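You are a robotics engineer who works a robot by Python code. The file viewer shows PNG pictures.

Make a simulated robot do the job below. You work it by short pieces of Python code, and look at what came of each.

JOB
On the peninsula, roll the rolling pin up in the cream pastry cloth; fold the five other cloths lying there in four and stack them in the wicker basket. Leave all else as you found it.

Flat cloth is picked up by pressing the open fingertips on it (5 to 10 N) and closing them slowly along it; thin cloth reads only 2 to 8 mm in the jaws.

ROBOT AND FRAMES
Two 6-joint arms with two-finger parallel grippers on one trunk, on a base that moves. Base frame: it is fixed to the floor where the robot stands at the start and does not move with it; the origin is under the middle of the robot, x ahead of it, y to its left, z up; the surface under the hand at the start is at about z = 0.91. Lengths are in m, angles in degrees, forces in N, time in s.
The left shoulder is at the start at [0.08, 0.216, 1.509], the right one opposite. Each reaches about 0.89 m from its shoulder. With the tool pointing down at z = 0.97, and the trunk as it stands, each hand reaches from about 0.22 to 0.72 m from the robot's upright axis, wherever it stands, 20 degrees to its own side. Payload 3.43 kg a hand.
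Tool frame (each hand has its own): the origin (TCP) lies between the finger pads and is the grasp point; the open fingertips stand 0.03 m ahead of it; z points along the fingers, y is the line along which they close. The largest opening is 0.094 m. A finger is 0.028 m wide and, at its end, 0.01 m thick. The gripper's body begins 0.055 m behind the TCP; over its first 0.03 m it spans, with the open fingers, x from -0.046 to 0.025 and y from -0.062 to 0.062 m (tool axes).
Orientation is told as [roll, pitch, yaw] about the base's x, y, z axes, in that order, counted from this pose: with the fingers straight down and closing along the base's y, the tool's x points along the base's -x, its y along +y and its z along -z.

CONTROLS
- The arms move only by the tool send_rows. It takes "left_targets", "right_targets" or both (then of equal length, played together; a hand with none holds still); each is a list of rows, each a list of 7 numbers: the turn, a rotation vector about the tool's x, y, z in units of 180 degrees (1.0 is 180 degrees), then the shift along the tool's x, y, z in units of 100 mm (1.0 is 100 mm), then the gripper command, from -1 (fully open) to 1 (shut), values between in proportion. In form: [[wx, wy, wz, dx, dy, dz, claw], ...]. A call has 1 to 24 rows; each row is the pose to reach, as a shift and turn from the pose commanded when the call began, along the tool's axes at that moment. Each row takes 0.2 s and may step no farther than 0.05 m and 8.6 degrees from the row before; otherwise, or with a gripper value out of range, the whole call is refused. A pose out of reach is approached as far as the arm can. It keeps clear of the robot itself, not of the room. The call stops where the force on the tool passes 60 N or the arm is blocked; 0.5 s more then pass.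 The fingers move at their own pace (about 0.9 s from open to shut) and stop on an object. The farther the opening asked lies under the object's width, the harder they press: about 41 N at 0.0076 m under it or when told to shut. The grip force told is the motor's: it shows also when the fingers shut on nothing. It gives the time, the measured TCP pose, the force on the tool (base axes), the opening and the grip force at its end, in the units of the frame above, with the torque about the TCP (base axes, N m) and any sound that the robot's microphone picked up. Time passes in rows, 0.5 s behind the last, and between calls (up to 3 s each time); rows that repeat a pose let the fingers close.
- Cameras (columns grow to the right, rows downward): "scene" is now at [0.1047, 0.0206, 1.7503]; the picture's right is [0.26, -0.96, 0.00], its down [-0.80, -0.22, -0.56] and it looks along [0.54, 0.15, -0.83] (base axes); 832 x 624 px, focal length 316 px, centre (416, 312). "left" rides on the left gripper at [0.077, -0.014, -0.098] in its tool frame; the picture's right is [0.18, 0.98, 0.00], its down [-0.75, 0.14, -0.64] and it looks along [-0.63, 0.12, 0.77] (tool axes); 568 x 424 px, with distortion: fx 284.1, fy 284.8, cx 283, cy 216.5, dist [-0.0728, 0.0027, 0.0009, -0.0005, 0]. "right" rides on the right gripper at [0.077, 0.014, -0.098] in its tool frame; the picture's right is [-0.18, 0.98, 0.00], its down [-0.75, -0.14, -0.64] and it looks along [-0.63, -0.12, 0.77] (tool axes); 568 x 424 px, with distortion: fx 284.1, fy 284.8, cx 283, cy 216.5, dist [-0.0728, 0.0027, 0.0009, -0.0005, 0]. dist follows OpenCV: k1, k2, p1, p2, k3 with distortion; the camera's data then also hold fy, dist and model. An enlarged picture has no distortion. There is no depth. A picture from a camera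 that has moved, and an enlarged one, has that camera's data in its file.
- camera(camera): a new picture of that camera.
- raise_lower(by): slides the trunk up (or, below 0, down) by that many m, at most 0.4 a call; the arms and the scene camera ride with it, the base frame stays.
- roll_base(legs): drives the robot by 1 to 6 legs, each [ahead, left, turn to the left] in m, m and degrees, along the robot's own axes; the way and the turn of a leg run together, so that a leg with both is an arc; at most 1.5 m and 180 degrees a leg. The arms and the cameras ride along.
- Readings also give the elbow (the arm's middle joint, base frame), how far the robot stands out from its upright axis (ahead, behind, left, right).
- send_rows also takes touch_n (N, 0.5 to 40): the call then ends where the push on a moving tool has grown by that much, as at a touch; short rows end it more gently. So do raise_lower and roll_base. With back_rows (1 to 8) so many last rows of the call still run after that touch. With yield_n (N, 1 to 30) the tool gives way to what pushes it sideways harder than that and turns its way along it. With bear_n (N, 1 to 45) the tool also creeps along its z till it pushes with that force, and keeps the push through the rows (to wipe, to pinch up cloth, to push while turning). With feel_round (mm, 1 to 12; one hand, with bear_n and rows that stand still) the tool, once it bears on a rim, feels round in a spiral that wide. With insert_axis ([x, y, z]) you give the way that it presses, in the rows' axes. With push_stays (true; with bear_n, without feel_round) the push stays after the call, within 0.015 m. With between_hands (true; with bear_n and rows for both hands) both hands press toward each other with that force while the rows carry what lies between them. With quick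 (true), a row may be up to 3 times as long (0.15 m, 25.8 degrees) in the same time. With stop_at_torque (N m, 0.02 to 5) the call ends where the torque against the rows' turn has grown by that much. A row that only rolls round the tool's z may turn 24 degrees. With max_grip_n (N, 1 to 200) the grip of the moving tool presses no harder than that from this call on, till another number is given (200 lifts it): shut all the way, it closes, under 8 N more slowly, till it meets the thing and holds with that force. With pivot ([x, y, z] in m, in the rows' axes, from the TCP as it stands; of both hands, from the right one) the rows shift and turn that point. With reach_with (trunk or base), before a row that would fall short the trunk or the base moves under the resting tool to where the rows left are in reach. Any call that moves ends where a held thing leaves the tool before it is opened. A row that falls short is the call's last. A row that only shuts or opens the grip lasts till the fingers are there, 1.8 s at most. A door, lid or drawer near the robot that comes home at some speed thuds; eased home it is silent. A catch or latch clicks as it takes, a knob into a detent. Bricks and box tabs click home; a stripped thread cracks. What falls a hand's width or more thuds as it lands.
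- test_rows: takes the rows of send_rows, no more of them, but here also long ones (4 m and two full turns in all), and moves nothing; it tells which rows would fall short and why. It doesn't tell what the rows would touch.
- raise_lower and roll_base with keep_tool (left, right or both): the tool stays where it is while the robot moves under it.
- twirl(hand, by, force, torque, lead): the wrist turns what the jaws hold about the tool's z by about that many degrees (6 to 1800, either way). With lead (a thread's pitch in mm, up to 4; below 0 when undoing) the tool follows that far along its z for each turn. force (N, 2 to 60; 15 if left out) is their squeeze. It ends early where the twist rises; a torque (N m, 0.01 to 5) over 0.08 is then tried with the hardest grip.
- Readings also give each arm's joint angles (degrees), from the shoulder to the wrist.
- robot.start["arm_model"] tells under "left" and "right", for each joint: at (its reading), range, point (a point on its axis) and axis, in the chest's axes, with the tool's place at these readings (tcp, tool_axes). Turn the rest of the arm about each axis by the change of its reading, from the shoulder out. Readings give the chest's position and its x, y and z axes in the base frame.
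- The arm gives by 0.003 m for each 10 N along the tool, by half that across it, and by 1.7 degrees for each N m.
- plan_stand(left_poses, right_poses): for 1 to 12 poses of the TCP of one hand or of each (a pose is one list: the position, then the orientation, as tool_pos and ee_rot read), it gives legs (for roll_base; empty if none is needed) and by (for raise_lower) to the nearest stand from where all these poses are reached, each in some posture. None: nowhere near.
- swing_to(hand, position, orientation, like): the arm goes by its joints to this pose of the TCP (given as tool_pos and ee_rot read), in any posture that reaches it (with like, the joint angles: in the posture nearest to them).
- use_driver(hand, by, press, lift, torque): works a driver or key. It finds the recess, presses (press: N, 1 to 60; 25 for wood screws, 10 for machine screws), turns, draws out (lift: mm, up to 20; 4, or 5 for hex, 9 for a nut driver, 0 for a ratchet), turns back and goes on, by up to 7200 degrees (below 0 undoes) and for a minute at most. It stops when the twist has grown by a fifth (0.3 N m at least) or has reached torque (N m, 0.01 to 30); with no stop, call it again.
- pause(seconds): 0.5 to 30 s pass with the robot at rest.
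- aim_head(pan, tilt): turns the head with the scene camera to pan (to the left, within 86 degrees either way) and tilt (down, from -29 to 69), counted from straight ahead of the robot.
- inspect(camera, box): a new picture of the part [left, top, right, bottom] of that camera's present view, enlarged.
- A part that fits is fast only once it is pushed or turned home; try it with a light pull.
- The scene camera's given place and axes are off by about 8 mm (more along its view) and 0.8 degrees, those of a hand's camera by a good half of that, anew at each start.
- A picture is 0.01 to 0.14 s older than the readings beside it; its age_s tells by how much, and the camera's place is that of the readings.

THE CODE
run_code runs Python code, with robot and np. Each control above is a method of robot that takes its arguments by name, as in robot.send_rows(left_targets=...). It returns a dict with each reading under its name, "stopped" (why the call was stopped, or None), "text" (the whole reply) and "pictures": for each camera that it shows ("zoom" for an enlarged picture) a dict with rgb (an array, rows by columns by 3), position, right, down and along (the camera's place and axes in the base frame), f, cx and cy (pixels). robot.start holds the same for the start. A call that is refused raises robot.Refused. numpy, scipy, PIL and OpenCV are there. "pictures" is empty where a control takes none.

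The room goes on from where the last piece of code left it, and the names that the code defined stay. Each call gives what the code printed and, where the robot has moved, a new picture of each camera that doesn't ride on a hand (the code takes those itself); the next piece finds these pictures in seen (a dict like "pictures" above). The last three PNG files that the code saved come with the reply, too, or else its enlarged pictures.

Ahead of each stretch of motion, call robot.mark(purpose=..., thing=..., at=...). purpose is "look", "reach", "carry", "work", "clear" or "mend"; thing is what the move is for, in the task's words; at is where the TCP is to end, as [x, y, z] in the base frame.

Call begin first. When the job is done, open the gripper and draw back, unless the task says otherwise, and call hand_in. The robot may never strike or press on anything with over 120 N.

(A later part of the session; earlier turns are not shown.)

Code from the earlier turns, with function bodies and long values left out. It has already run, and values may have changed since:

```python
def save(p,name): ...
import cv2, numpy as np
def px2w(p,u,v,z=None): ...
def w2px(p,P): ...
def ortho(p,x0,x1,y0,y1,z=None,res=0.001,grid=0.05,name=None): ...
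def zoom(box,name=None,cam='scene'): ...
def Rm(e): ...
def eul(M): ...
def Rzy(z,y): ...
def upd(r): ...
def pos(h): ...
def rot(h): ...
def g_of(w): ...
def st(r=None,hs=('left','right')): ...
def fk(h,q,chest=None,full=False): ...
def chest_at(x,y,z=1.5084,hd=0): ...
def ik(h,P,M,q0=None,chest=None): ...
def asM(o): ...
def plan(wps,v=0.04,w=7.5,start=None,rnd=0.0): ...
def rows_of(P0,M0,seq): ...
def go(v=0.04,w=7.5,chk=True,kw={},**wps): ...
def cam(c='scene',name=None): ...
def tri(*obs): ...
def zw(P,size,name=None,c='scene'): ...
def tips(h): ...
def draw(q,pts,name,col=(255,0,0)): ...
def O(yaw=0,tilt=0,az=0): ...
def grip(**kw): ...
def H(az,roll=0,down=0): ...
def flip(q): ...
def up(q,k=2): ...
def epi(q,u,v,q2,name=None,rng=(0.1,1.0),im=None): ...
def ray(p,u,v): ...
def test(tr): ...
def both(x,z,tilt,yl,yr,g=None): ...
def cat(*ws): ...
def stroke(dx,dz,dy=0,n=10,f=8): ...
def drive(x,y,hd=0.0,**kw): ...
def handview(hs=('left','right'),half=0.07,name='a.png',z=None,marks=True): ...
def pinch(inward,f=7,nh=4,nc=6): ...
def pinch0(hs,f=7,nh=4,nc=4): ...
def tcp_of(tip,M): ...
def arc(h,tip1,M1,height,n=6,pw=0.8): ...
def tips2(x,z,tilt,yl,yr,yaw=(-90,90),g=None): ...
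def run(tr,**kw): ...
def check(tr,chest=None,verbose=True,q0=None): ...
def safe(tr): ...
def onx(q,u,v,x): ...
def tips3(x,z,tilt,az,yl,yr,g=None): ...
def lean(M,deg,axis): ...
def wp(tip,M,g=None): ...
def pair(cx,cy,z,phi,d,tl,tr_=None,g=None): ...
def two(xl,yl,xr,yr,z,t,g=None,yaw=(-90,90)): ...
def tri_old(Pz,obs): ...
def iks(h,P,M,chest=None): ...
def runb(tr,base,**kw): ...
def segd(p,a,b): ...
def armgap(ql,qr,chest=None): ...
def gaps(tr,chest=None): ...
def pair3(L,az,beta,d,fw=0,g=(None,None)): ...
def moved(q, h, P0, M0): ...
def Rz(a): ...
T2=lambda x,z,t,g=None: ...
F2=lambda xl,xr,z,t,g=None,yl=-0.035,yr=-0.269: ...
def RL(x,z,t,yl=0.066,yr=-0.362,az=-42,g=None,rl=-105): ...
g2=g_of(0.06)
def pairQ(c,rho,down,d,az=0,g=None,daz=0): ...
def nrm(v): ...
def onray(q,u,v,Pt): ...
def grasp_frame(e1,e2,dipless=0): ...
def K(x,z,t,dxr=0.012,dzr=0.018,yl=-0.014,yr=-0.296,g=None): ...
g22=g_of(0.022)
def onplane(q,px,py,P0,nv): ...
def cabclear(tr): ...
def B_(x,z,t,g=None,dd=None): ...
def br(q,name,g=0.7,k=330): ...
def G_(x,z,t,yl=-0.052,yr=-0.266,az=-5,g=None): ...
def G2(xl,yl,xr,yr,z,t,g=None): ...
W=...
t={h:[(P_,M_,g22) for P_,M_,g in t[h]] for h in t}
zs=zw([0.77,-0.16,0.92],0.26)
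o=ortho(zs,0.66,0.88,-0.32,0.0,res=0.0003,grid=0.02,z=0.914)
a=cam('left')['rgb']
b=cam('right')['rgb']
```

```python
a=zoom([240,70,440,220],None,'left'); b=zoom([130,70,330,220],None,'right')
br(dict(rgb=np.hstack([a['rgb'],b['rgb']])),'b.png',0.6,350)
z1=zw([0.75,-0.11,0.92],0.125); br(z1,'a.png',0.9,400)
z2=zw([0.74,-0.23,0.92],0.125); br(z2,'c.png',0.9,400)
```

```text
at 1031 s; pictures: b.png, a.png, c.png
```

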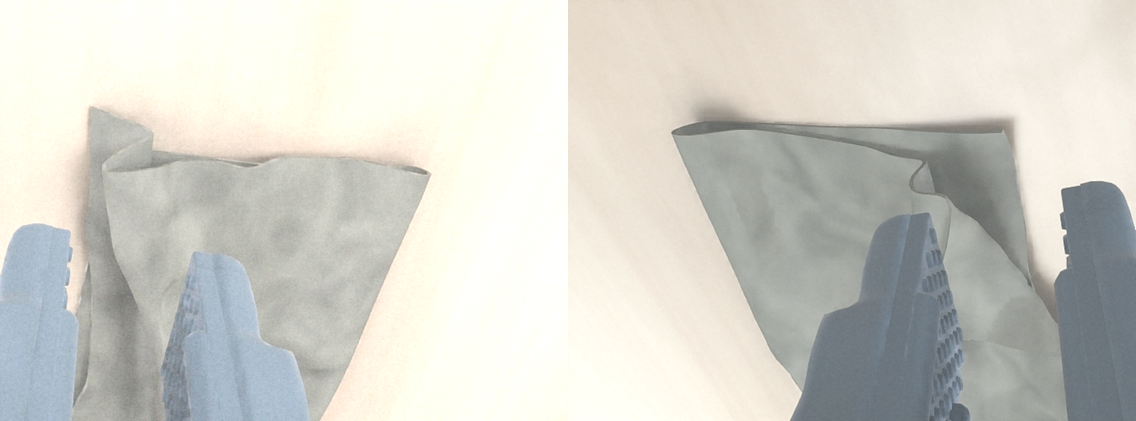

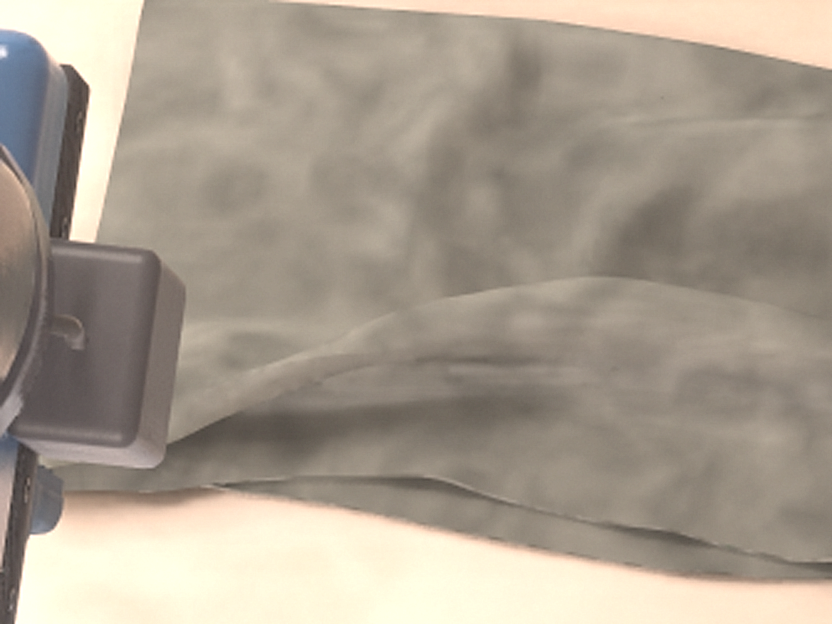

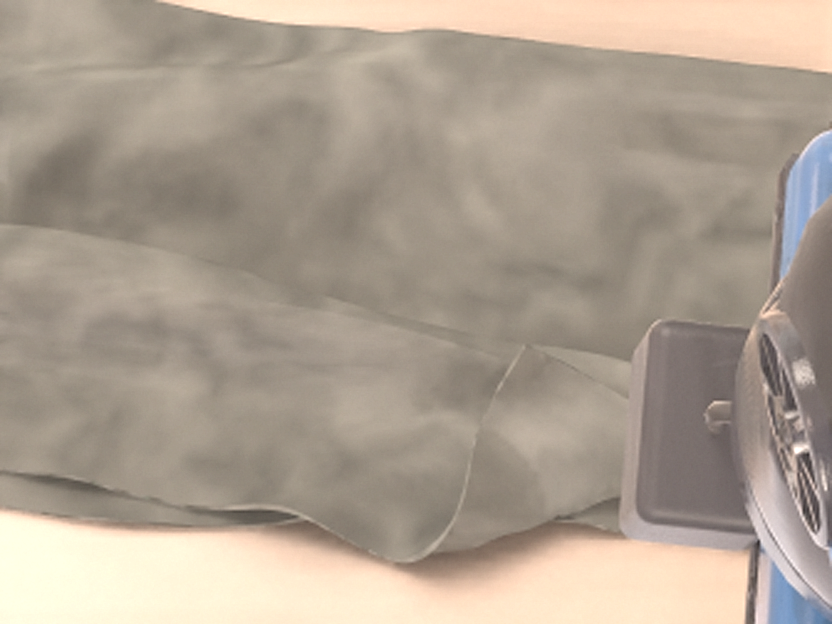

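```python
robot.mark(purpose='mend',thing='dark green cloth',at=[0.714,-0.245,0.955])
g4b=g_of(0.04)
Mg=O(127,22,-53)
W=dict(right=[wp(np.array([0.72,-0.252,0.93])-Mg[:,2]*0.062,Mg,g4b)],left=[wp([0.67,0.07,1.03],H(-30,-50,45),g2)])
t=plan(W,v=0.025,w=7.5)
print(np.round(min(gaps(t)),3),check(t))
if safe(t):
    r=run(t); st(r)
zs=zw([0.72,-0.24,0.94],0.14); br(zs,'a.png',0.8,380)
zr=up(zoom([150,20,430,230],None,'right')); br(zr,'b.png',0.7,330)
zl=up(cam('left')); br(zl,'c.png',0.7,330)
```

```text
check right 7 rows err 0.0000 jump 5 elbow z 1.15 end q [ -27.   15.    0.   88.  -22.  -99. -104.] 
check left 7 rows err 0.0000 jump 6 elbow z 1.14 end q [ 18. -10.   0. 116.  33. -75. -98.] 
0.27 True
l [0.6509 0.0804 1.0521] [ 38.  -26.9 -89.4] F [2.1, -1.6, 0.5] gap 0.0599 gf 0.0 q [18.1, -10.8, 0.0, 116.6, 33.2, -74.5, -98.3]
r [ 0.6992 -0.2242  1.0159] [ -0.2  22.3 126.8] F [0.6, -1.1, -1.7] gap 0.0407 gf 0.0 q [-27.3, 14.9, 0.0, 88.6, -22.3, -98.8, -103.7]
t 1033.5 base [0.1728, -0.152, 0.3] chest [0.1753, -0.1537, 1.5084]
  > left joints allow a turn about the tool's z of: [70.0, -270.0]
  > right joints allow a turn about the tool's z of: [270.0, -60.0]
  > stops so far: 1
at 1034 s; pictures: scene, a.png, b.png, c.png
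```

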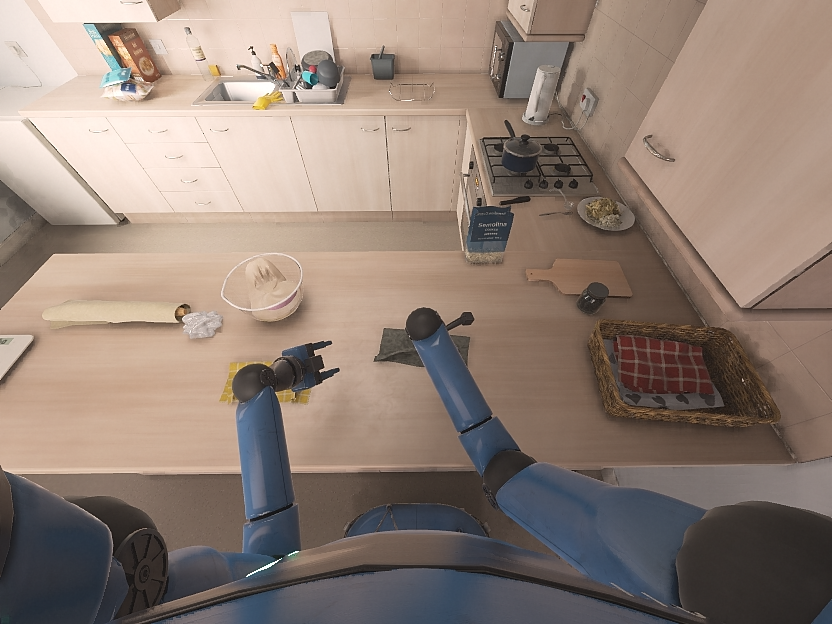

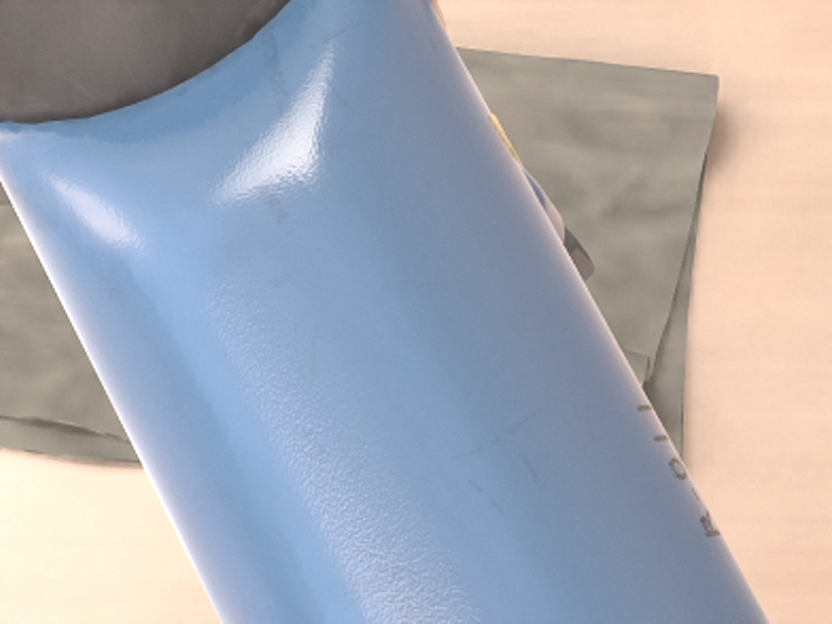

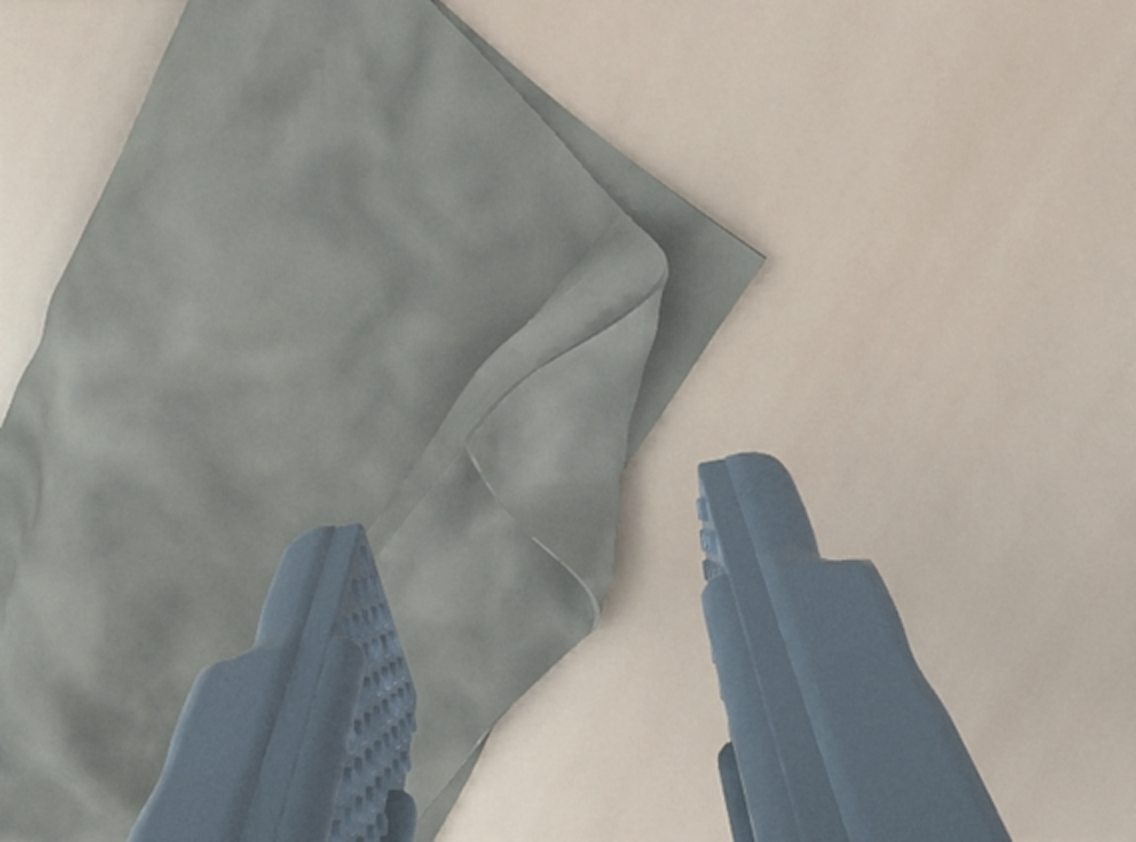

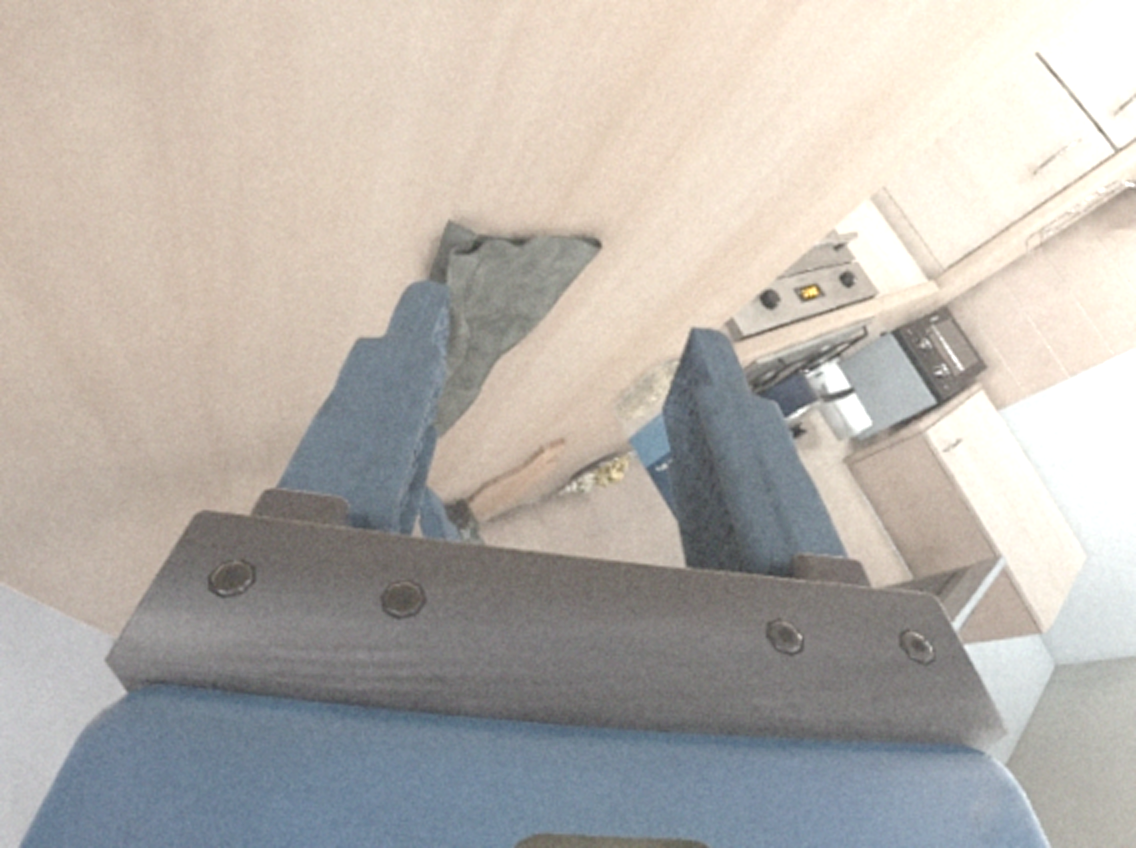

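```python
print('corner',tri((z2,525,345),(zr,467,447)))
print('hem fold',tri((z2,405,562),(zr,600,622)))
print('side fold',tri((zs,652,354),(zr,660,258)))
print('bottom corner',px2w(zr,766,257) if False else onplane(zr,766,257,np.array([0,0,0.912]),np.array([0,0,1.])))
print('base mid',tri((z2,556,521),(zr,628,462)))
```

```text
corner (array([ 0.7346, -0.2475,  0.9186]), [0.0014, 0.0014])
hem fold (array([ 0.6955, -0.225 ,  0.8995]), [0.0005, 0.0005])
side fold (array([ 0.7175, -0.2918,  0.9276]), [0.0013, 0.0013])
bottom corner [ 0.7007 -0.3017  0.912 ]
base mid (array([ 0.7061, -0.2565,  0.8961]), [0.0012, 0.0012])
at 1034 s; pictures: none, as the robot has not moved
```

```python
robot.mark(purpose='mend',thing='dark green cloth',at=[0.66,-0.285,0.955])
nv=np.array([0.90,0.436,0]); T=np.array([0.731,-0.249,0])
Mg=O(116,8,-154)
def fp(s,z): return wp(T+nv*(s-0.02)+[0,0,z+0.003],Mg,g4b)   # s: far pad ahead of the tip
W=dict(right=[fp(0.012,0.945),fp(0.008,0.921),fp(-0.004,0.922),fp(-0.02,0.932),fp(-0.04,0.930),fp(-0.068,0.921),fp(-0.075,0.96)])
t=plan(W,v=[0.025,0.012,0.006,0.008,0.01,0.012,0.02],w=7.5)
print(len(t['right']),check(t))
if safe(t):
    r=run(t); st(r,['right'])
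zr=up(cam('right')); br(zr,'b.png',0.7,330)
zs=zw([0.76,-0.17,0.92],0.24); br(zs,'a.png',0.8,360)
```

```text
check right 21 rows err 0.0000 jump 7 elbow z 1.16 end q [ -12.   12.    0.   91.   -2. -111. -104.] 
21 True
r [ 0.6479 -0.2889  0.9924] [  8.    0.  115.9] F [1.7, 0.7, -0.3] gap 0.0407 gf 0.1 q [-12.2, 11.7, 0.0, 91.2, -2.0, -110.6, -104.1]
t 1038.2 base [0.1728, -0.152, 0.3] chest [0.175, -0.1533, 1.5084]
  > right joints allow a turn about the tool's z of: [270.0, -60.0]
  > stops so far: 1
at 1038 s; pictures: scene, b.png, a.png
```

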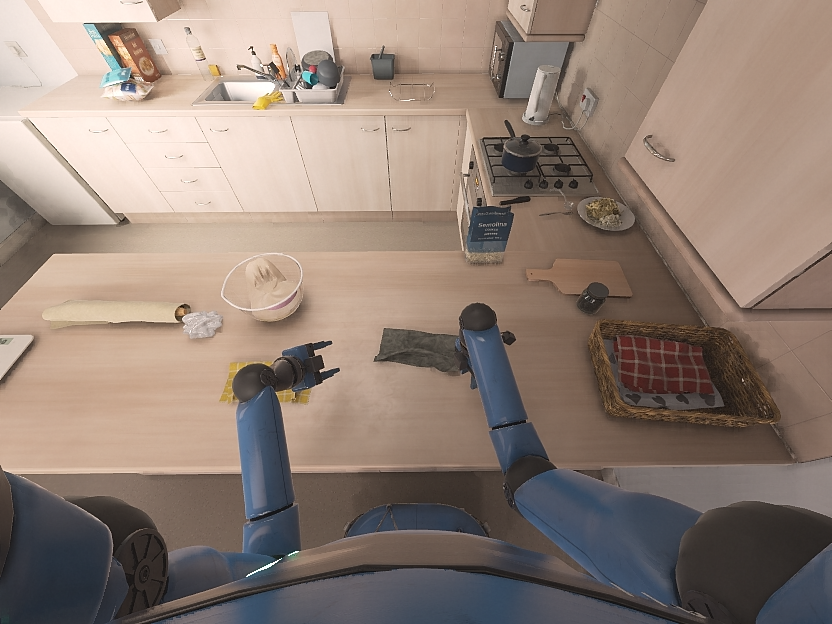

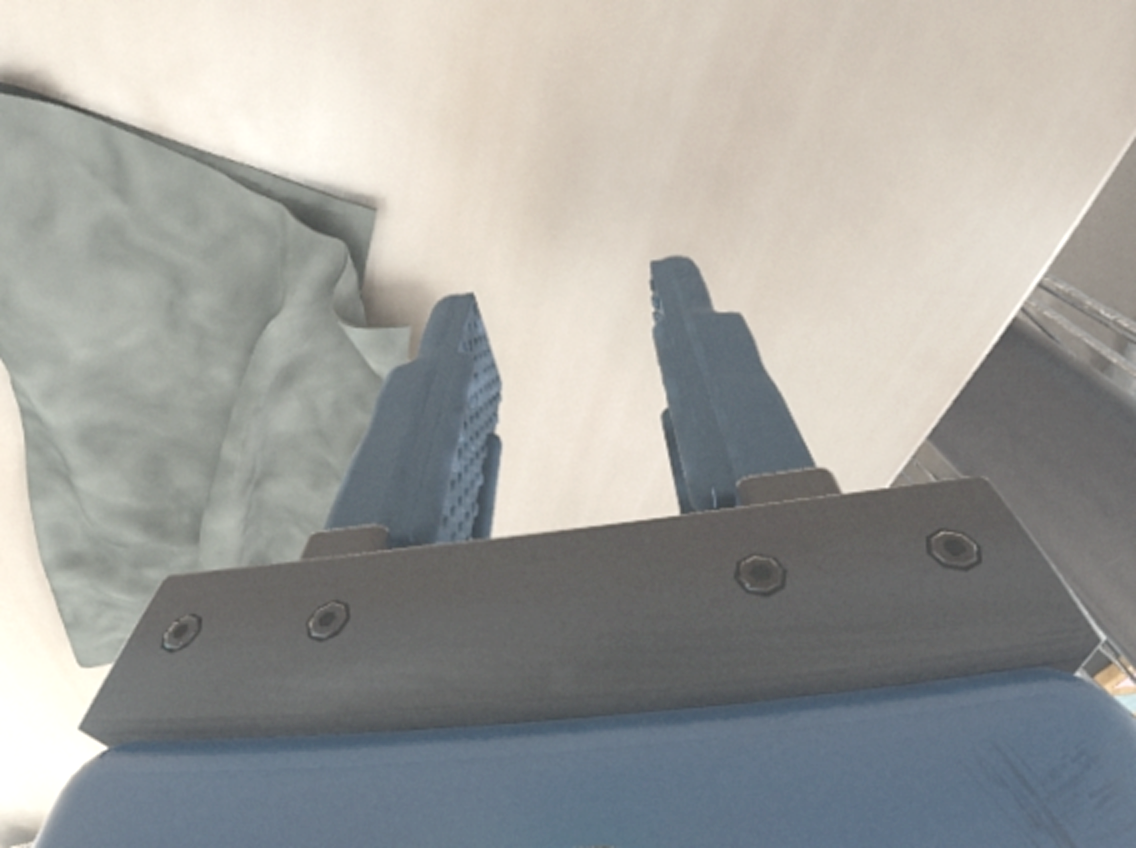

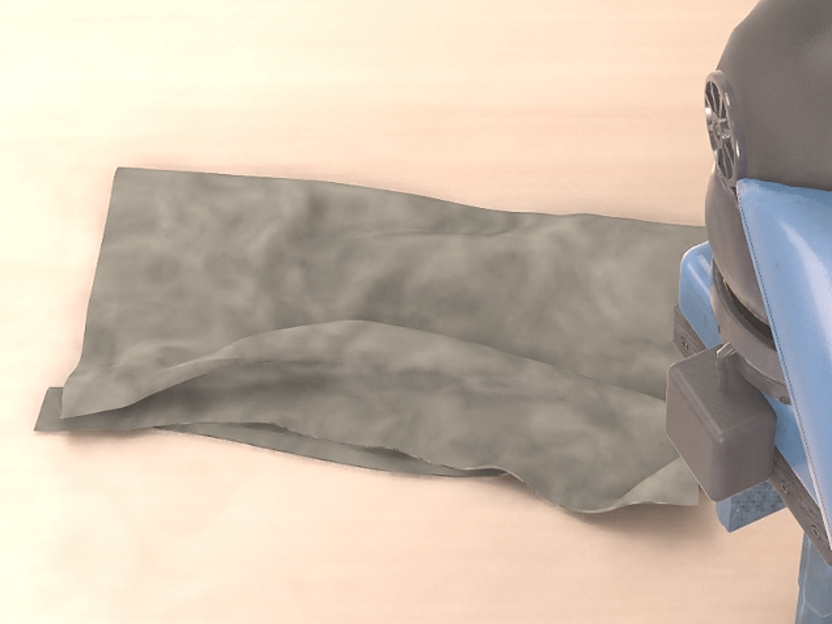

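```python
print('corner',tri((zs,698,505),(zr,410,327)))
o=ortho(zs,0.66,0.86,-0.32,-0.01,res=0.0003,grid=0.02,z=0.916); br(dict(rgb=o),'c.png',0.8,360)
o=ortho(zr,0.66,0.86,-0.33,-0.1,res=0.0003,grid=0.02,z=0.916); br(dict(rgb=o),'b.png',0.7,330)
zl=up(zoom([180,80,340,240],None,'left')); br(zl,'a.png',0.7,330)
```

```text
corner (array([ 0.6846, -0.2691,  0.9202]), [0.0028, 0.0028])
at 1038 s; pictures: c.png, b.png, a.png
```

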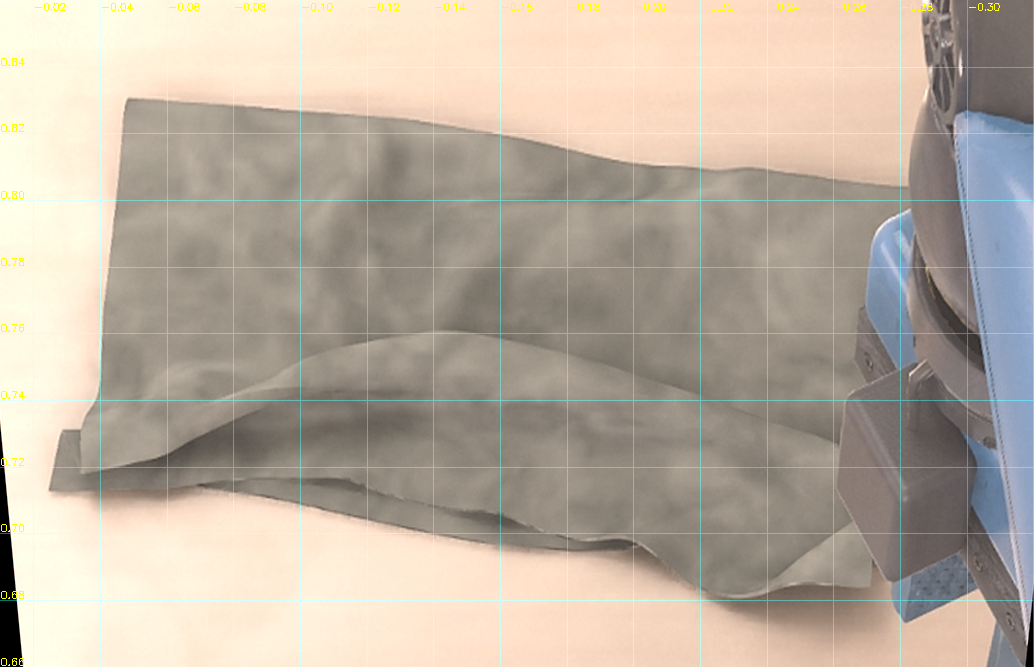

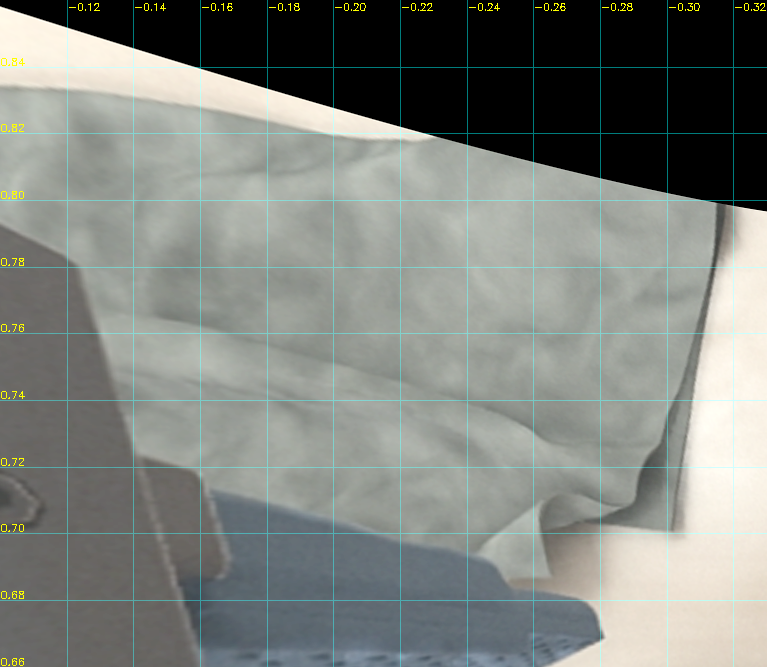

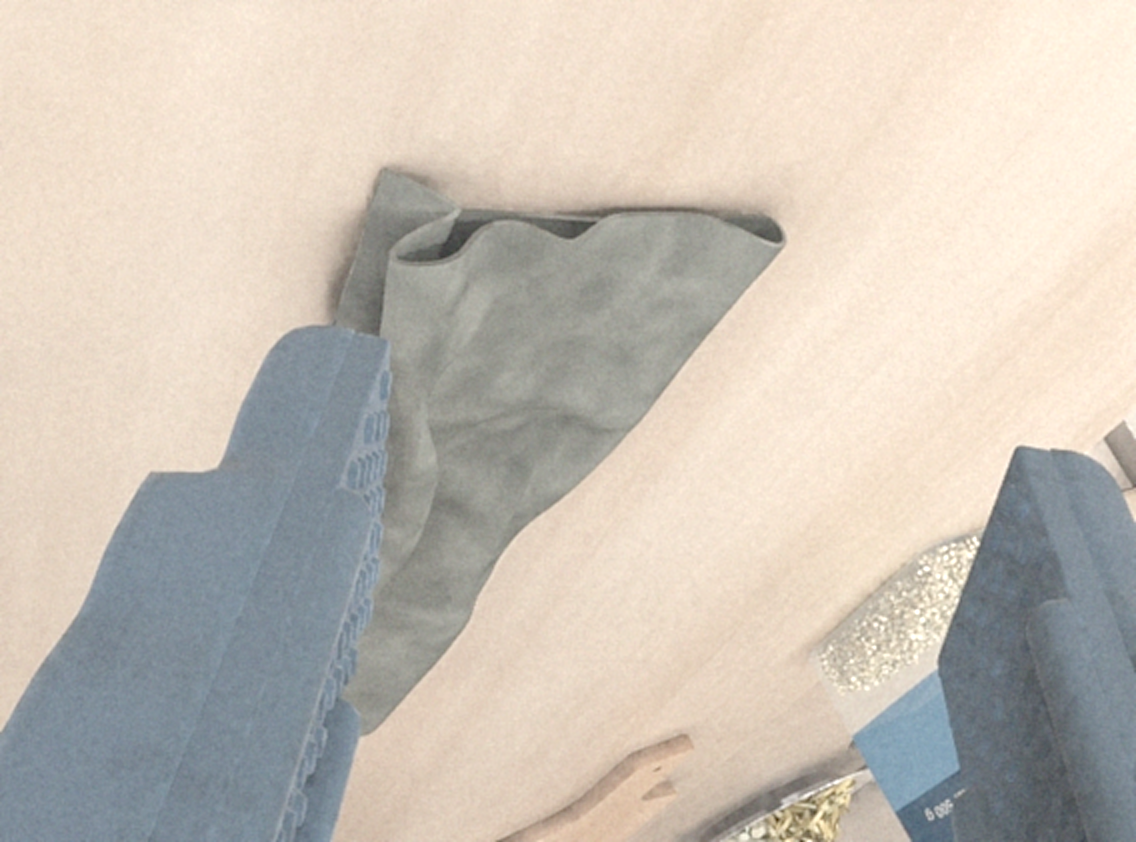

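```python
import inspect as _ins
p=robot.camera(camera='scene')['pictures']['scene']
print(p['position'],p['along'])
from PIL import Image
Image.fromarray(p['rgb']).save('/tmp/sc.png')
```

```text
[ 0.2848 -0.1527  1.7529] [ 0.5883  0.0036 -0.8086]
at 1038 s; pictures: sc.png
```

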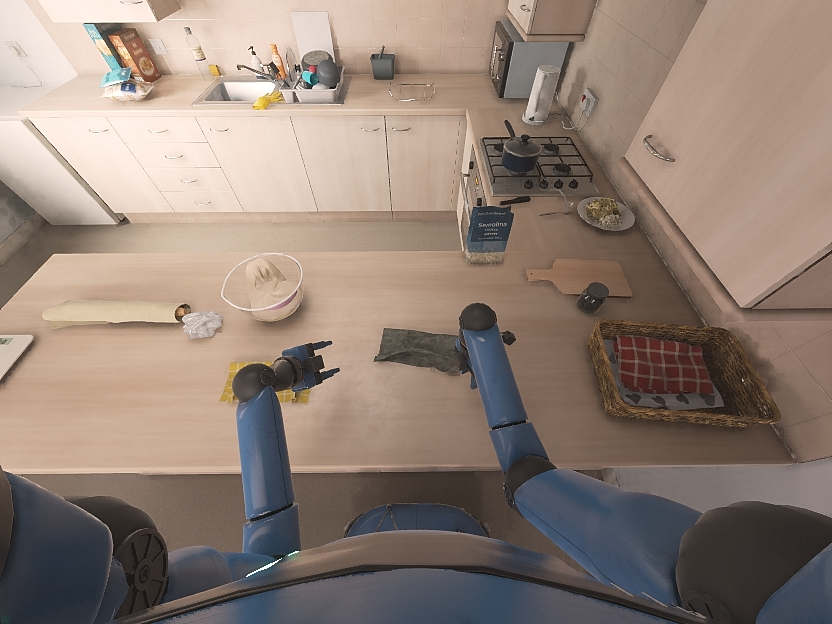

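```python
import dis
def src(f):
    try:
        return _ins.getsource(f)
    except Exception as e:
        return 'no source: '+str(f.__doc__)
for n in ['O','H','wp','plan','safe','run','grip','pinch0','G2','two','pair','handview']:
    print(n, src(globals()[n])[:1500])
st()
print(tips('left'),tips('right'))
q=zw([0.75,-0.17,0.91],150,'z1.png')
br(q,'z1.png',0.7,330)
pl=cam('left'); pr=cam('right')
br(pl,'hl.png',0.7,300); br(pr,'hr.png',0.7,300)
```

```text
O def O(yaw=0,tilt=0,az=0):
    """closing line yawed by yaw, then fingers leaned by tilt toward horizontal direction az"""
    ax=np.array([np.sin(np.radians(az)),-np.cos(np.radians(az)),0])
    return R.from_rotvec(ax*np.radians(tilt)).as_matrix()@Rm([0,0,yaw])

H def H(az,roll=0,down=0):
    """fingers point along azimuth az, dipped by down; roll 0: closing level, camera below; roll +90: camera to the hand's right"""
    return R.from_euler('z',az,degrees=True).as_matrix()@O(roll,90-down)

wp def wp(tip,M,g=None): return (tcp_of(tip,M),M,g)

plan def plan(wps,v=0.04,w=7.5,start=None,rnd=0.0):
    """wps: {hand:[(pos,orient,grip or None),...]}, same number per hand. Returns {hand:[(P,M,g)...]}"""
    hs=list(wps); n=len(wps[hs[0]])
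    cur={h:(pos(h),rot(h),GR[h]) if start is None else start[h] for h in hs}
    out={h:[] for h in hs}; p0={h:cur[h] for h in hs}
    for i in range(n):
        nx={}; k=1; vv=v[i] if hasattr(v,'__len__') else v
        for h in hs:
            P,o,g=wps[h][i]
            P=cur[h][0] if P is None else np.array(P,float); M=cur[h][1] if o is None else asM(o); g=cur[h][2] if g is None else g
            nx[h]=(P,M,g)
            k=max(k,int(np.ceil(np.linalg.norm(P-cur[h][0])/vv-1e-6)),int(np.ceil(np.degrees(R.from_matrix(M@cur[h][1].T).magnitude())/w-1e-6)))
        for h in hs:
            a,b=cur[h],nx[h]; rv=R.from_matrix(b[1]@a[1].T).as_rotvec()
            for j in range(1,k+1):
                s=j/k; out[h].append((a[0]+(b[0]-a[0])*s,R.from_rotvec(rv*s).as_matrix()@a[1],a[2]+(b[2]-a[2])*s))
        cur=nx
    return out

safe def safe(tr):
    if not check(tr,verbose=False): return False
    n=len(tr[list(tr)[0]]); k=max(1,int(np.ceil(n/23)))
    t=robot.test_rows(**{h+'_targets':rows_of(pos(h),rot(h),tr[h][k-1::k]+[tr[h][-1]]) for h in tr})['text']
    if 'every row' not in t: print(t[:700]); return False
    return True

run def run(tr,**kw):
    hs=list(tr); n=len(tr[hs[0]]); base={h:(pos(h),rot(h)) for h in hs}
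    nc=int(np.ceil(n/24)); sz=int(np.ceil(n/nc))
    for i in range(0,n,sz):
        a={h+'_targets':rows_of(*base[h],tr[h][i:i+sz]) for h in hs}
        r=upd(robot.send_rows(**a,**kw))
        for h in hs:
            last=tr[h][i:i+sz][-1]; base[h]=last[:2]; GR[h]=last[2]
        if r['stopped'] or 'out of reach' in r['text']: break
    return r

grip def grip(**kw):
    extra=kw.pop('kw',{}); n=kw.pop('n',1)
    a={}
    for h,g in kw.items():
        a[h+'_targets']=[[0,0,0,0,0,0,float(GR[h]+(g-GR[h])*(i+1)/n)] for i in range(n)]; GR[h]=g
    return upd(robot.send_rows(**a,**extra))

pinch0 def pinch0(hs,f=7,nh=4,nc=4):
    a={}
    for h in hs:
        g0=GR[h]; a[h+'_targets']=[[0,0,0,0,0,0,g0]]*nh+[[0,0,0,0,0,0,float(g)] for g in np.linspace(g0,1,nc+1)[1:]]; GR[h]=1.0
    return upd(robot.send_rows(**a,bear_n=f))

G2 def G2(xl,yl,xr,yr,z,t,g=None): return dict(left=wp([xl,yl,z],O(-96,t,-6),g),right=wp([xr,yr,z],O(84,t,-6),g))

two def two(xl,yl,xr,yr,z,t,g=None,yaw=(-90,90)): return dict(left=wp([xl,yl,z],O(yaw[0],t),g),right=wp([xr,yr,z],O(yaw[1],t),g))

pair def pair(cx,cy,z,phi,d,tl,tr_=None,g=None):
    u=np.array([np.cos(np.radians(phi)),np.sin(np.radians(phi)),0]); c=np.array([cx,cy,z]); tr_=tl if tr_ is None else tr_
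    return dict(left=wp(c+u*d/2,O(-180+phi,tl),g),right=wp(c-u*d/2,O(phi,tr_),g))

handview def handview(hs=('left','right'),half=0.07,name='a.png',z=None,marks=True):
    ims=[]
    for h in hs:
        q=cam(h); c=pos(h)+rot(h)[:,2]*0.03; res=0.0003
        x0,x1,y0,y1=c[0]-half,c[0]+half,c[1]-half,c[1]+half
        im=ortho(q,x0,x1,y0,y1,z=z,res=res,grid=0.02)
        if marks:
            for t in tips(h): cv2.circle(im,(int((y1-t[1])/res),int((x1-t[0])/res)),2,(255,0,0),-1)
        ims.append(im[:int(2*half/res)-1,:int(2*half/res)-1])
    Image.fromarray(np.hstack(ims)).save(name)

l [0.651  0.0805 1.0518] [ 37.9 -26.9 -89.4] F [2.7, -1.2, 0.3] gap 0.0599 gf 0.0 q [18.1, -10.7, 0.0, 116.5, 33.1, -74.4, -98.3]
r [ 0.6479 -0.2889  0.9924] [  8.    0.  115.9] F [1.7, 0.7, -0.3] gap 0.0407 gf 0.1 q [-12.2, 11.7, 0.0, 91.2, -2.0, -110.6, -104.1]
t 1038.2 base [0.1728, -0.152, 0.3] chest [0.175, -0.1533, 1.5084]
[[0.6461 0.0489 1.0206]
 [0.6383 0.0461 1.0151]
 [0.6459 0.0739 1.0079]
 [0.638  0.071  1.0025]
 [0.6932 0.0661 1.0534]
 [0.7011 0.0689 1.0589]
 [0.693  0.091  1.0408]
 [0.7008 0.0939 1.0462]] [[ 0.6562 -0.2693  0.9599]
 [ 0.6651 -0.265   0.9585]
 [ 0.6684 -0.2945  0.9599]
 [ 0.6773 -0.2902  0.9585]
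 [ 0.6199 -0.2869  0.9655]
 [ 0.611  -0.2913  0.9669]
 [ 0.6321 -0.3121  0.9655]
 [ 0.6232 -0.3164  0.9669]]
at 1038 s; pictures: z1.png, hl.png, hr.png
```

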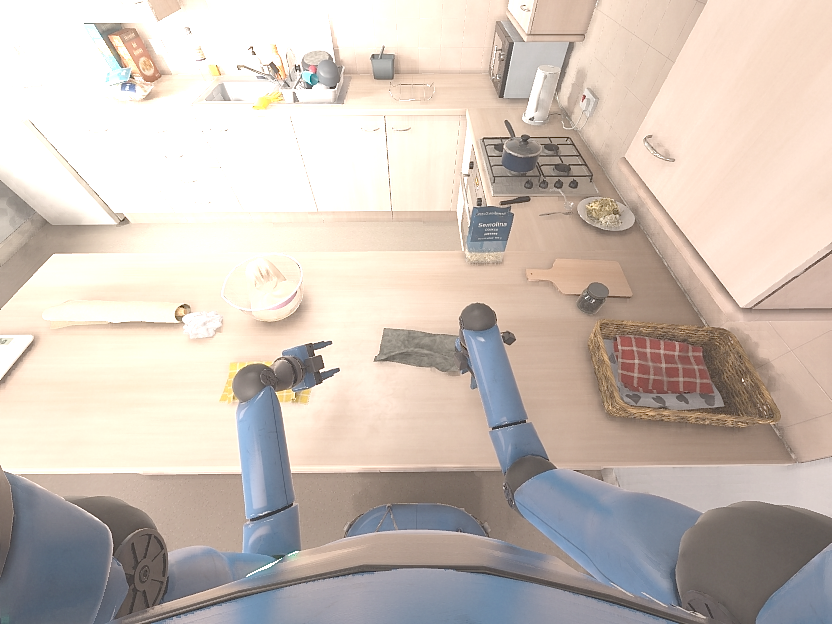

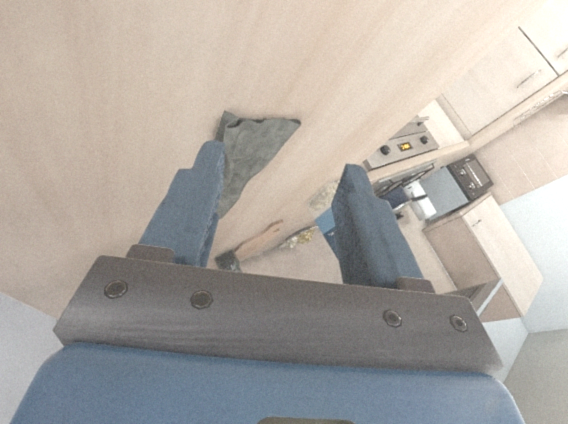

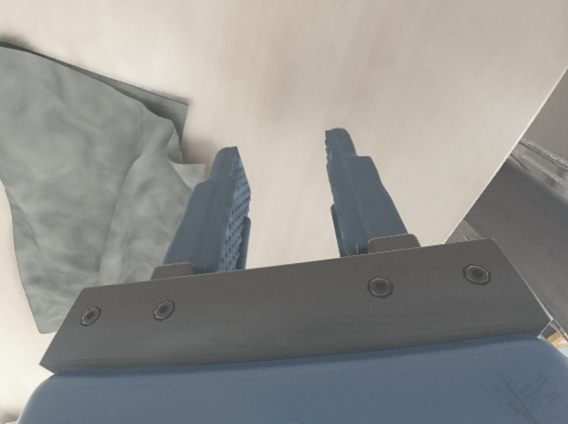

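```python
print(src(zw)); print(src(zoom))
q=zoom([360,300,490,398],None)
br(q,'z1.png',0.7,330)
q2=zoom([200,90,320,180],None,'left'); br(q2,'z2.png',0.7,300)
q3=zoom([0,20,260,215],None,'right'); br(q3,'z3.png',0.7,300)
```

```text
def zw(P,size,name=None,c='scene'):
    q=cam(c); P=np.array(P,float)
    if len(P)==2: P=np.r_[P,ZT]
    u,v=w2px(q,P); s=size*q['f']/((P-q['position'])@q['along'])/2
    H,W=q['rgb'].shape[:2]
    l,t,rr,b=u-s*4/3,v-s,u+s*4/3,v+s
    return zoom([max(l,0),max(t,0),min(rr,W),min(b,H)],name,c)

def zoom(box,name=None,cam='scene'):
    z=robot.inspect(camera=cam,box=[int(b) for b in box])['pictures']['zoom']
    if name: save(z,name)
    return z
at 1038 s; pictures: z1.png, z2.png, z3.png
```

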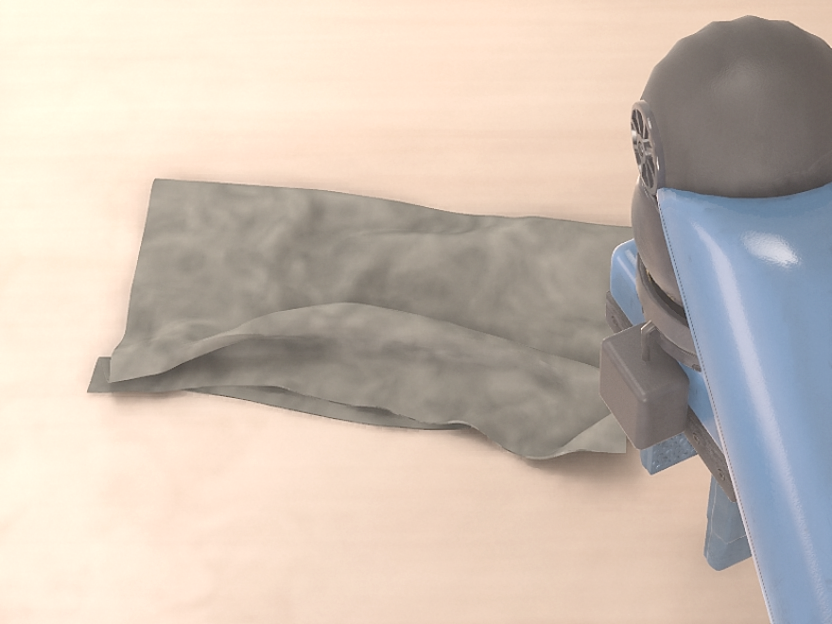

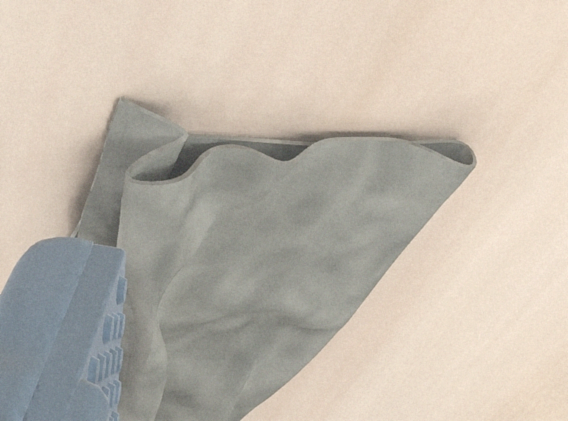

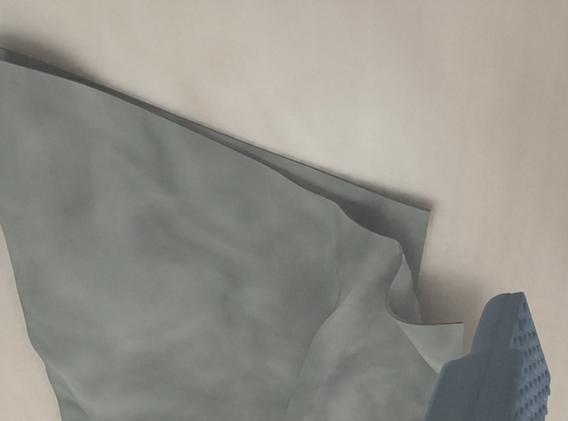

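```python
ortho(q,0.66,0.86,-0.34,0.0,z=0.915,res=0.0004,grid=0.02,name='o.png')
im=np.array(Image.open('o.png')).astype(float); Image.fromarray(np.clip((im/255)**0.7*330,0,255).astype('uint8')).save('o.png')
W=cat(dict(left=wp([0.715,-0.04,0.99],O(-96,14,-20),g_of(0.04)),right=wp([0.70,-0.265,0.965],O(98,8,-90),g_of(0.034))),
      dict(left=wp([0.742,-0.10,0.955],O(-96,0,-6),g_of(0.038)),right=wp([0.728,-0.245,0.955],O(84,0,-6),g_of(0.032))))
tr=plan(W)
print(len(tr['left']),safe(tr),gaps(tr))
```

```text
8 True [np.float64(0.36), np.float64(0.324), np.float64(0.288), np.float64(0.251), np.float64(0.211), np.float64(0.189), np.float64(0.167), np.float64(0.146)]
at 1038 s; pictures: scene, o.png
```

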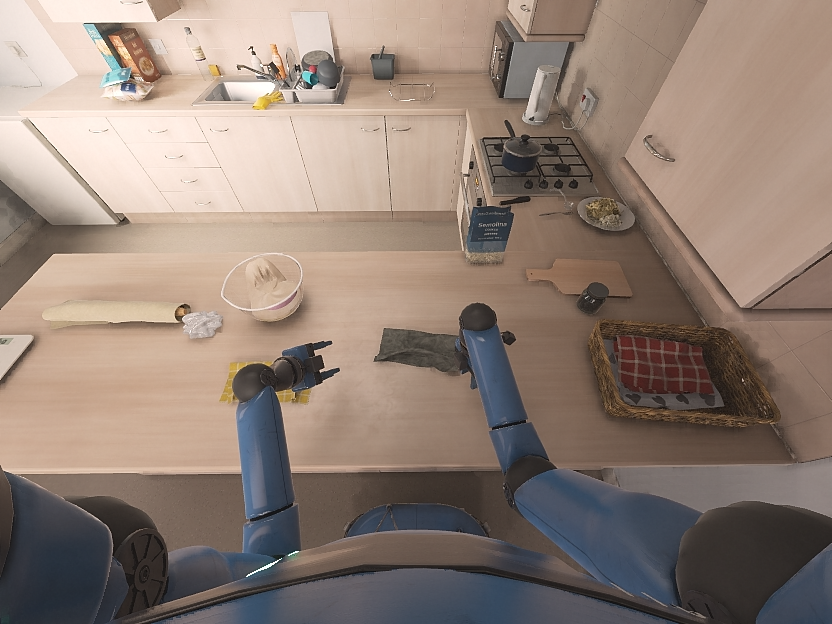

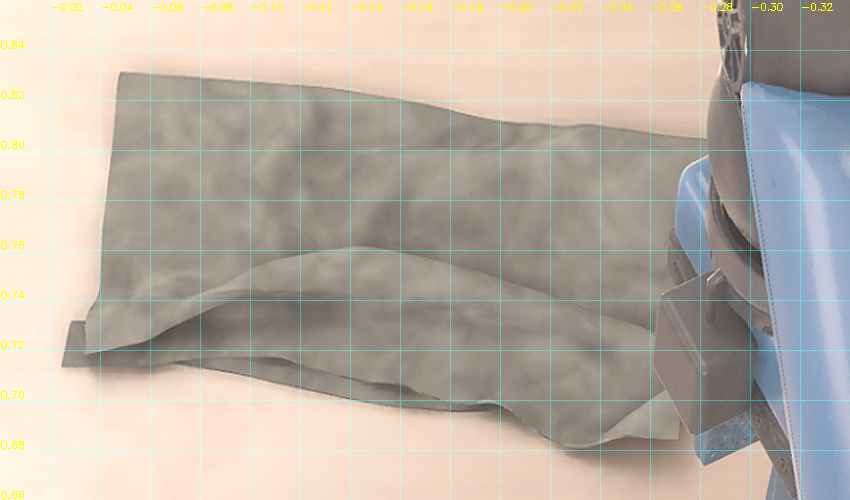

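```python
robot.mark(purpose='mend',thing='dark green cloth',at=[0.742,-0.10,0.945])
r=run(tr,max_grip_n=200); st(r)
handview(half=0.09,name='a.png',z=0.915)
im=np.array(Image.open('a.png')).astype(float); Image.fromarray(np.clip((im/255)**0.7*300,0,255).astype('uint8')).save('a.png')
pl=cam('left'); pr=cam('right')
br(pl,'hl.png',0.7,300); br(pr,'hr.png',0.7,300)
```

```text
l [ 0.7421 -0.1003  0.9842] [ -0.2   0.1 -96. ] F [2.4, -0.2, 1.6] gap 0.0369 gf 0.0 q [-18.8, 26.6, 0.0, 68.0, -0.1, -94.7, -77.5]
r [ 0.7292 -0.2449  0.9847] [ 0.  -0.1 84.1] F [1.1, 1.0, -1.4] gap 0.0337 gf 0.0 q [-14.4, 21.8, 0.0, 75.6, 0.0, -97.4, -69.5]
t 1040.9 base [0.1728, -0.152, 0.3] chest [0.1755, -0.1535, 1.5084]
  > left joints allow a turn about the tool's z of: [90.0, -250.0]
  > right joints allow a turn about the tool's z of: [240.0, -100.0]
  > stops so far: 1
at 1041 s; pictures: scene, a.png, hl.png, hr.png
```

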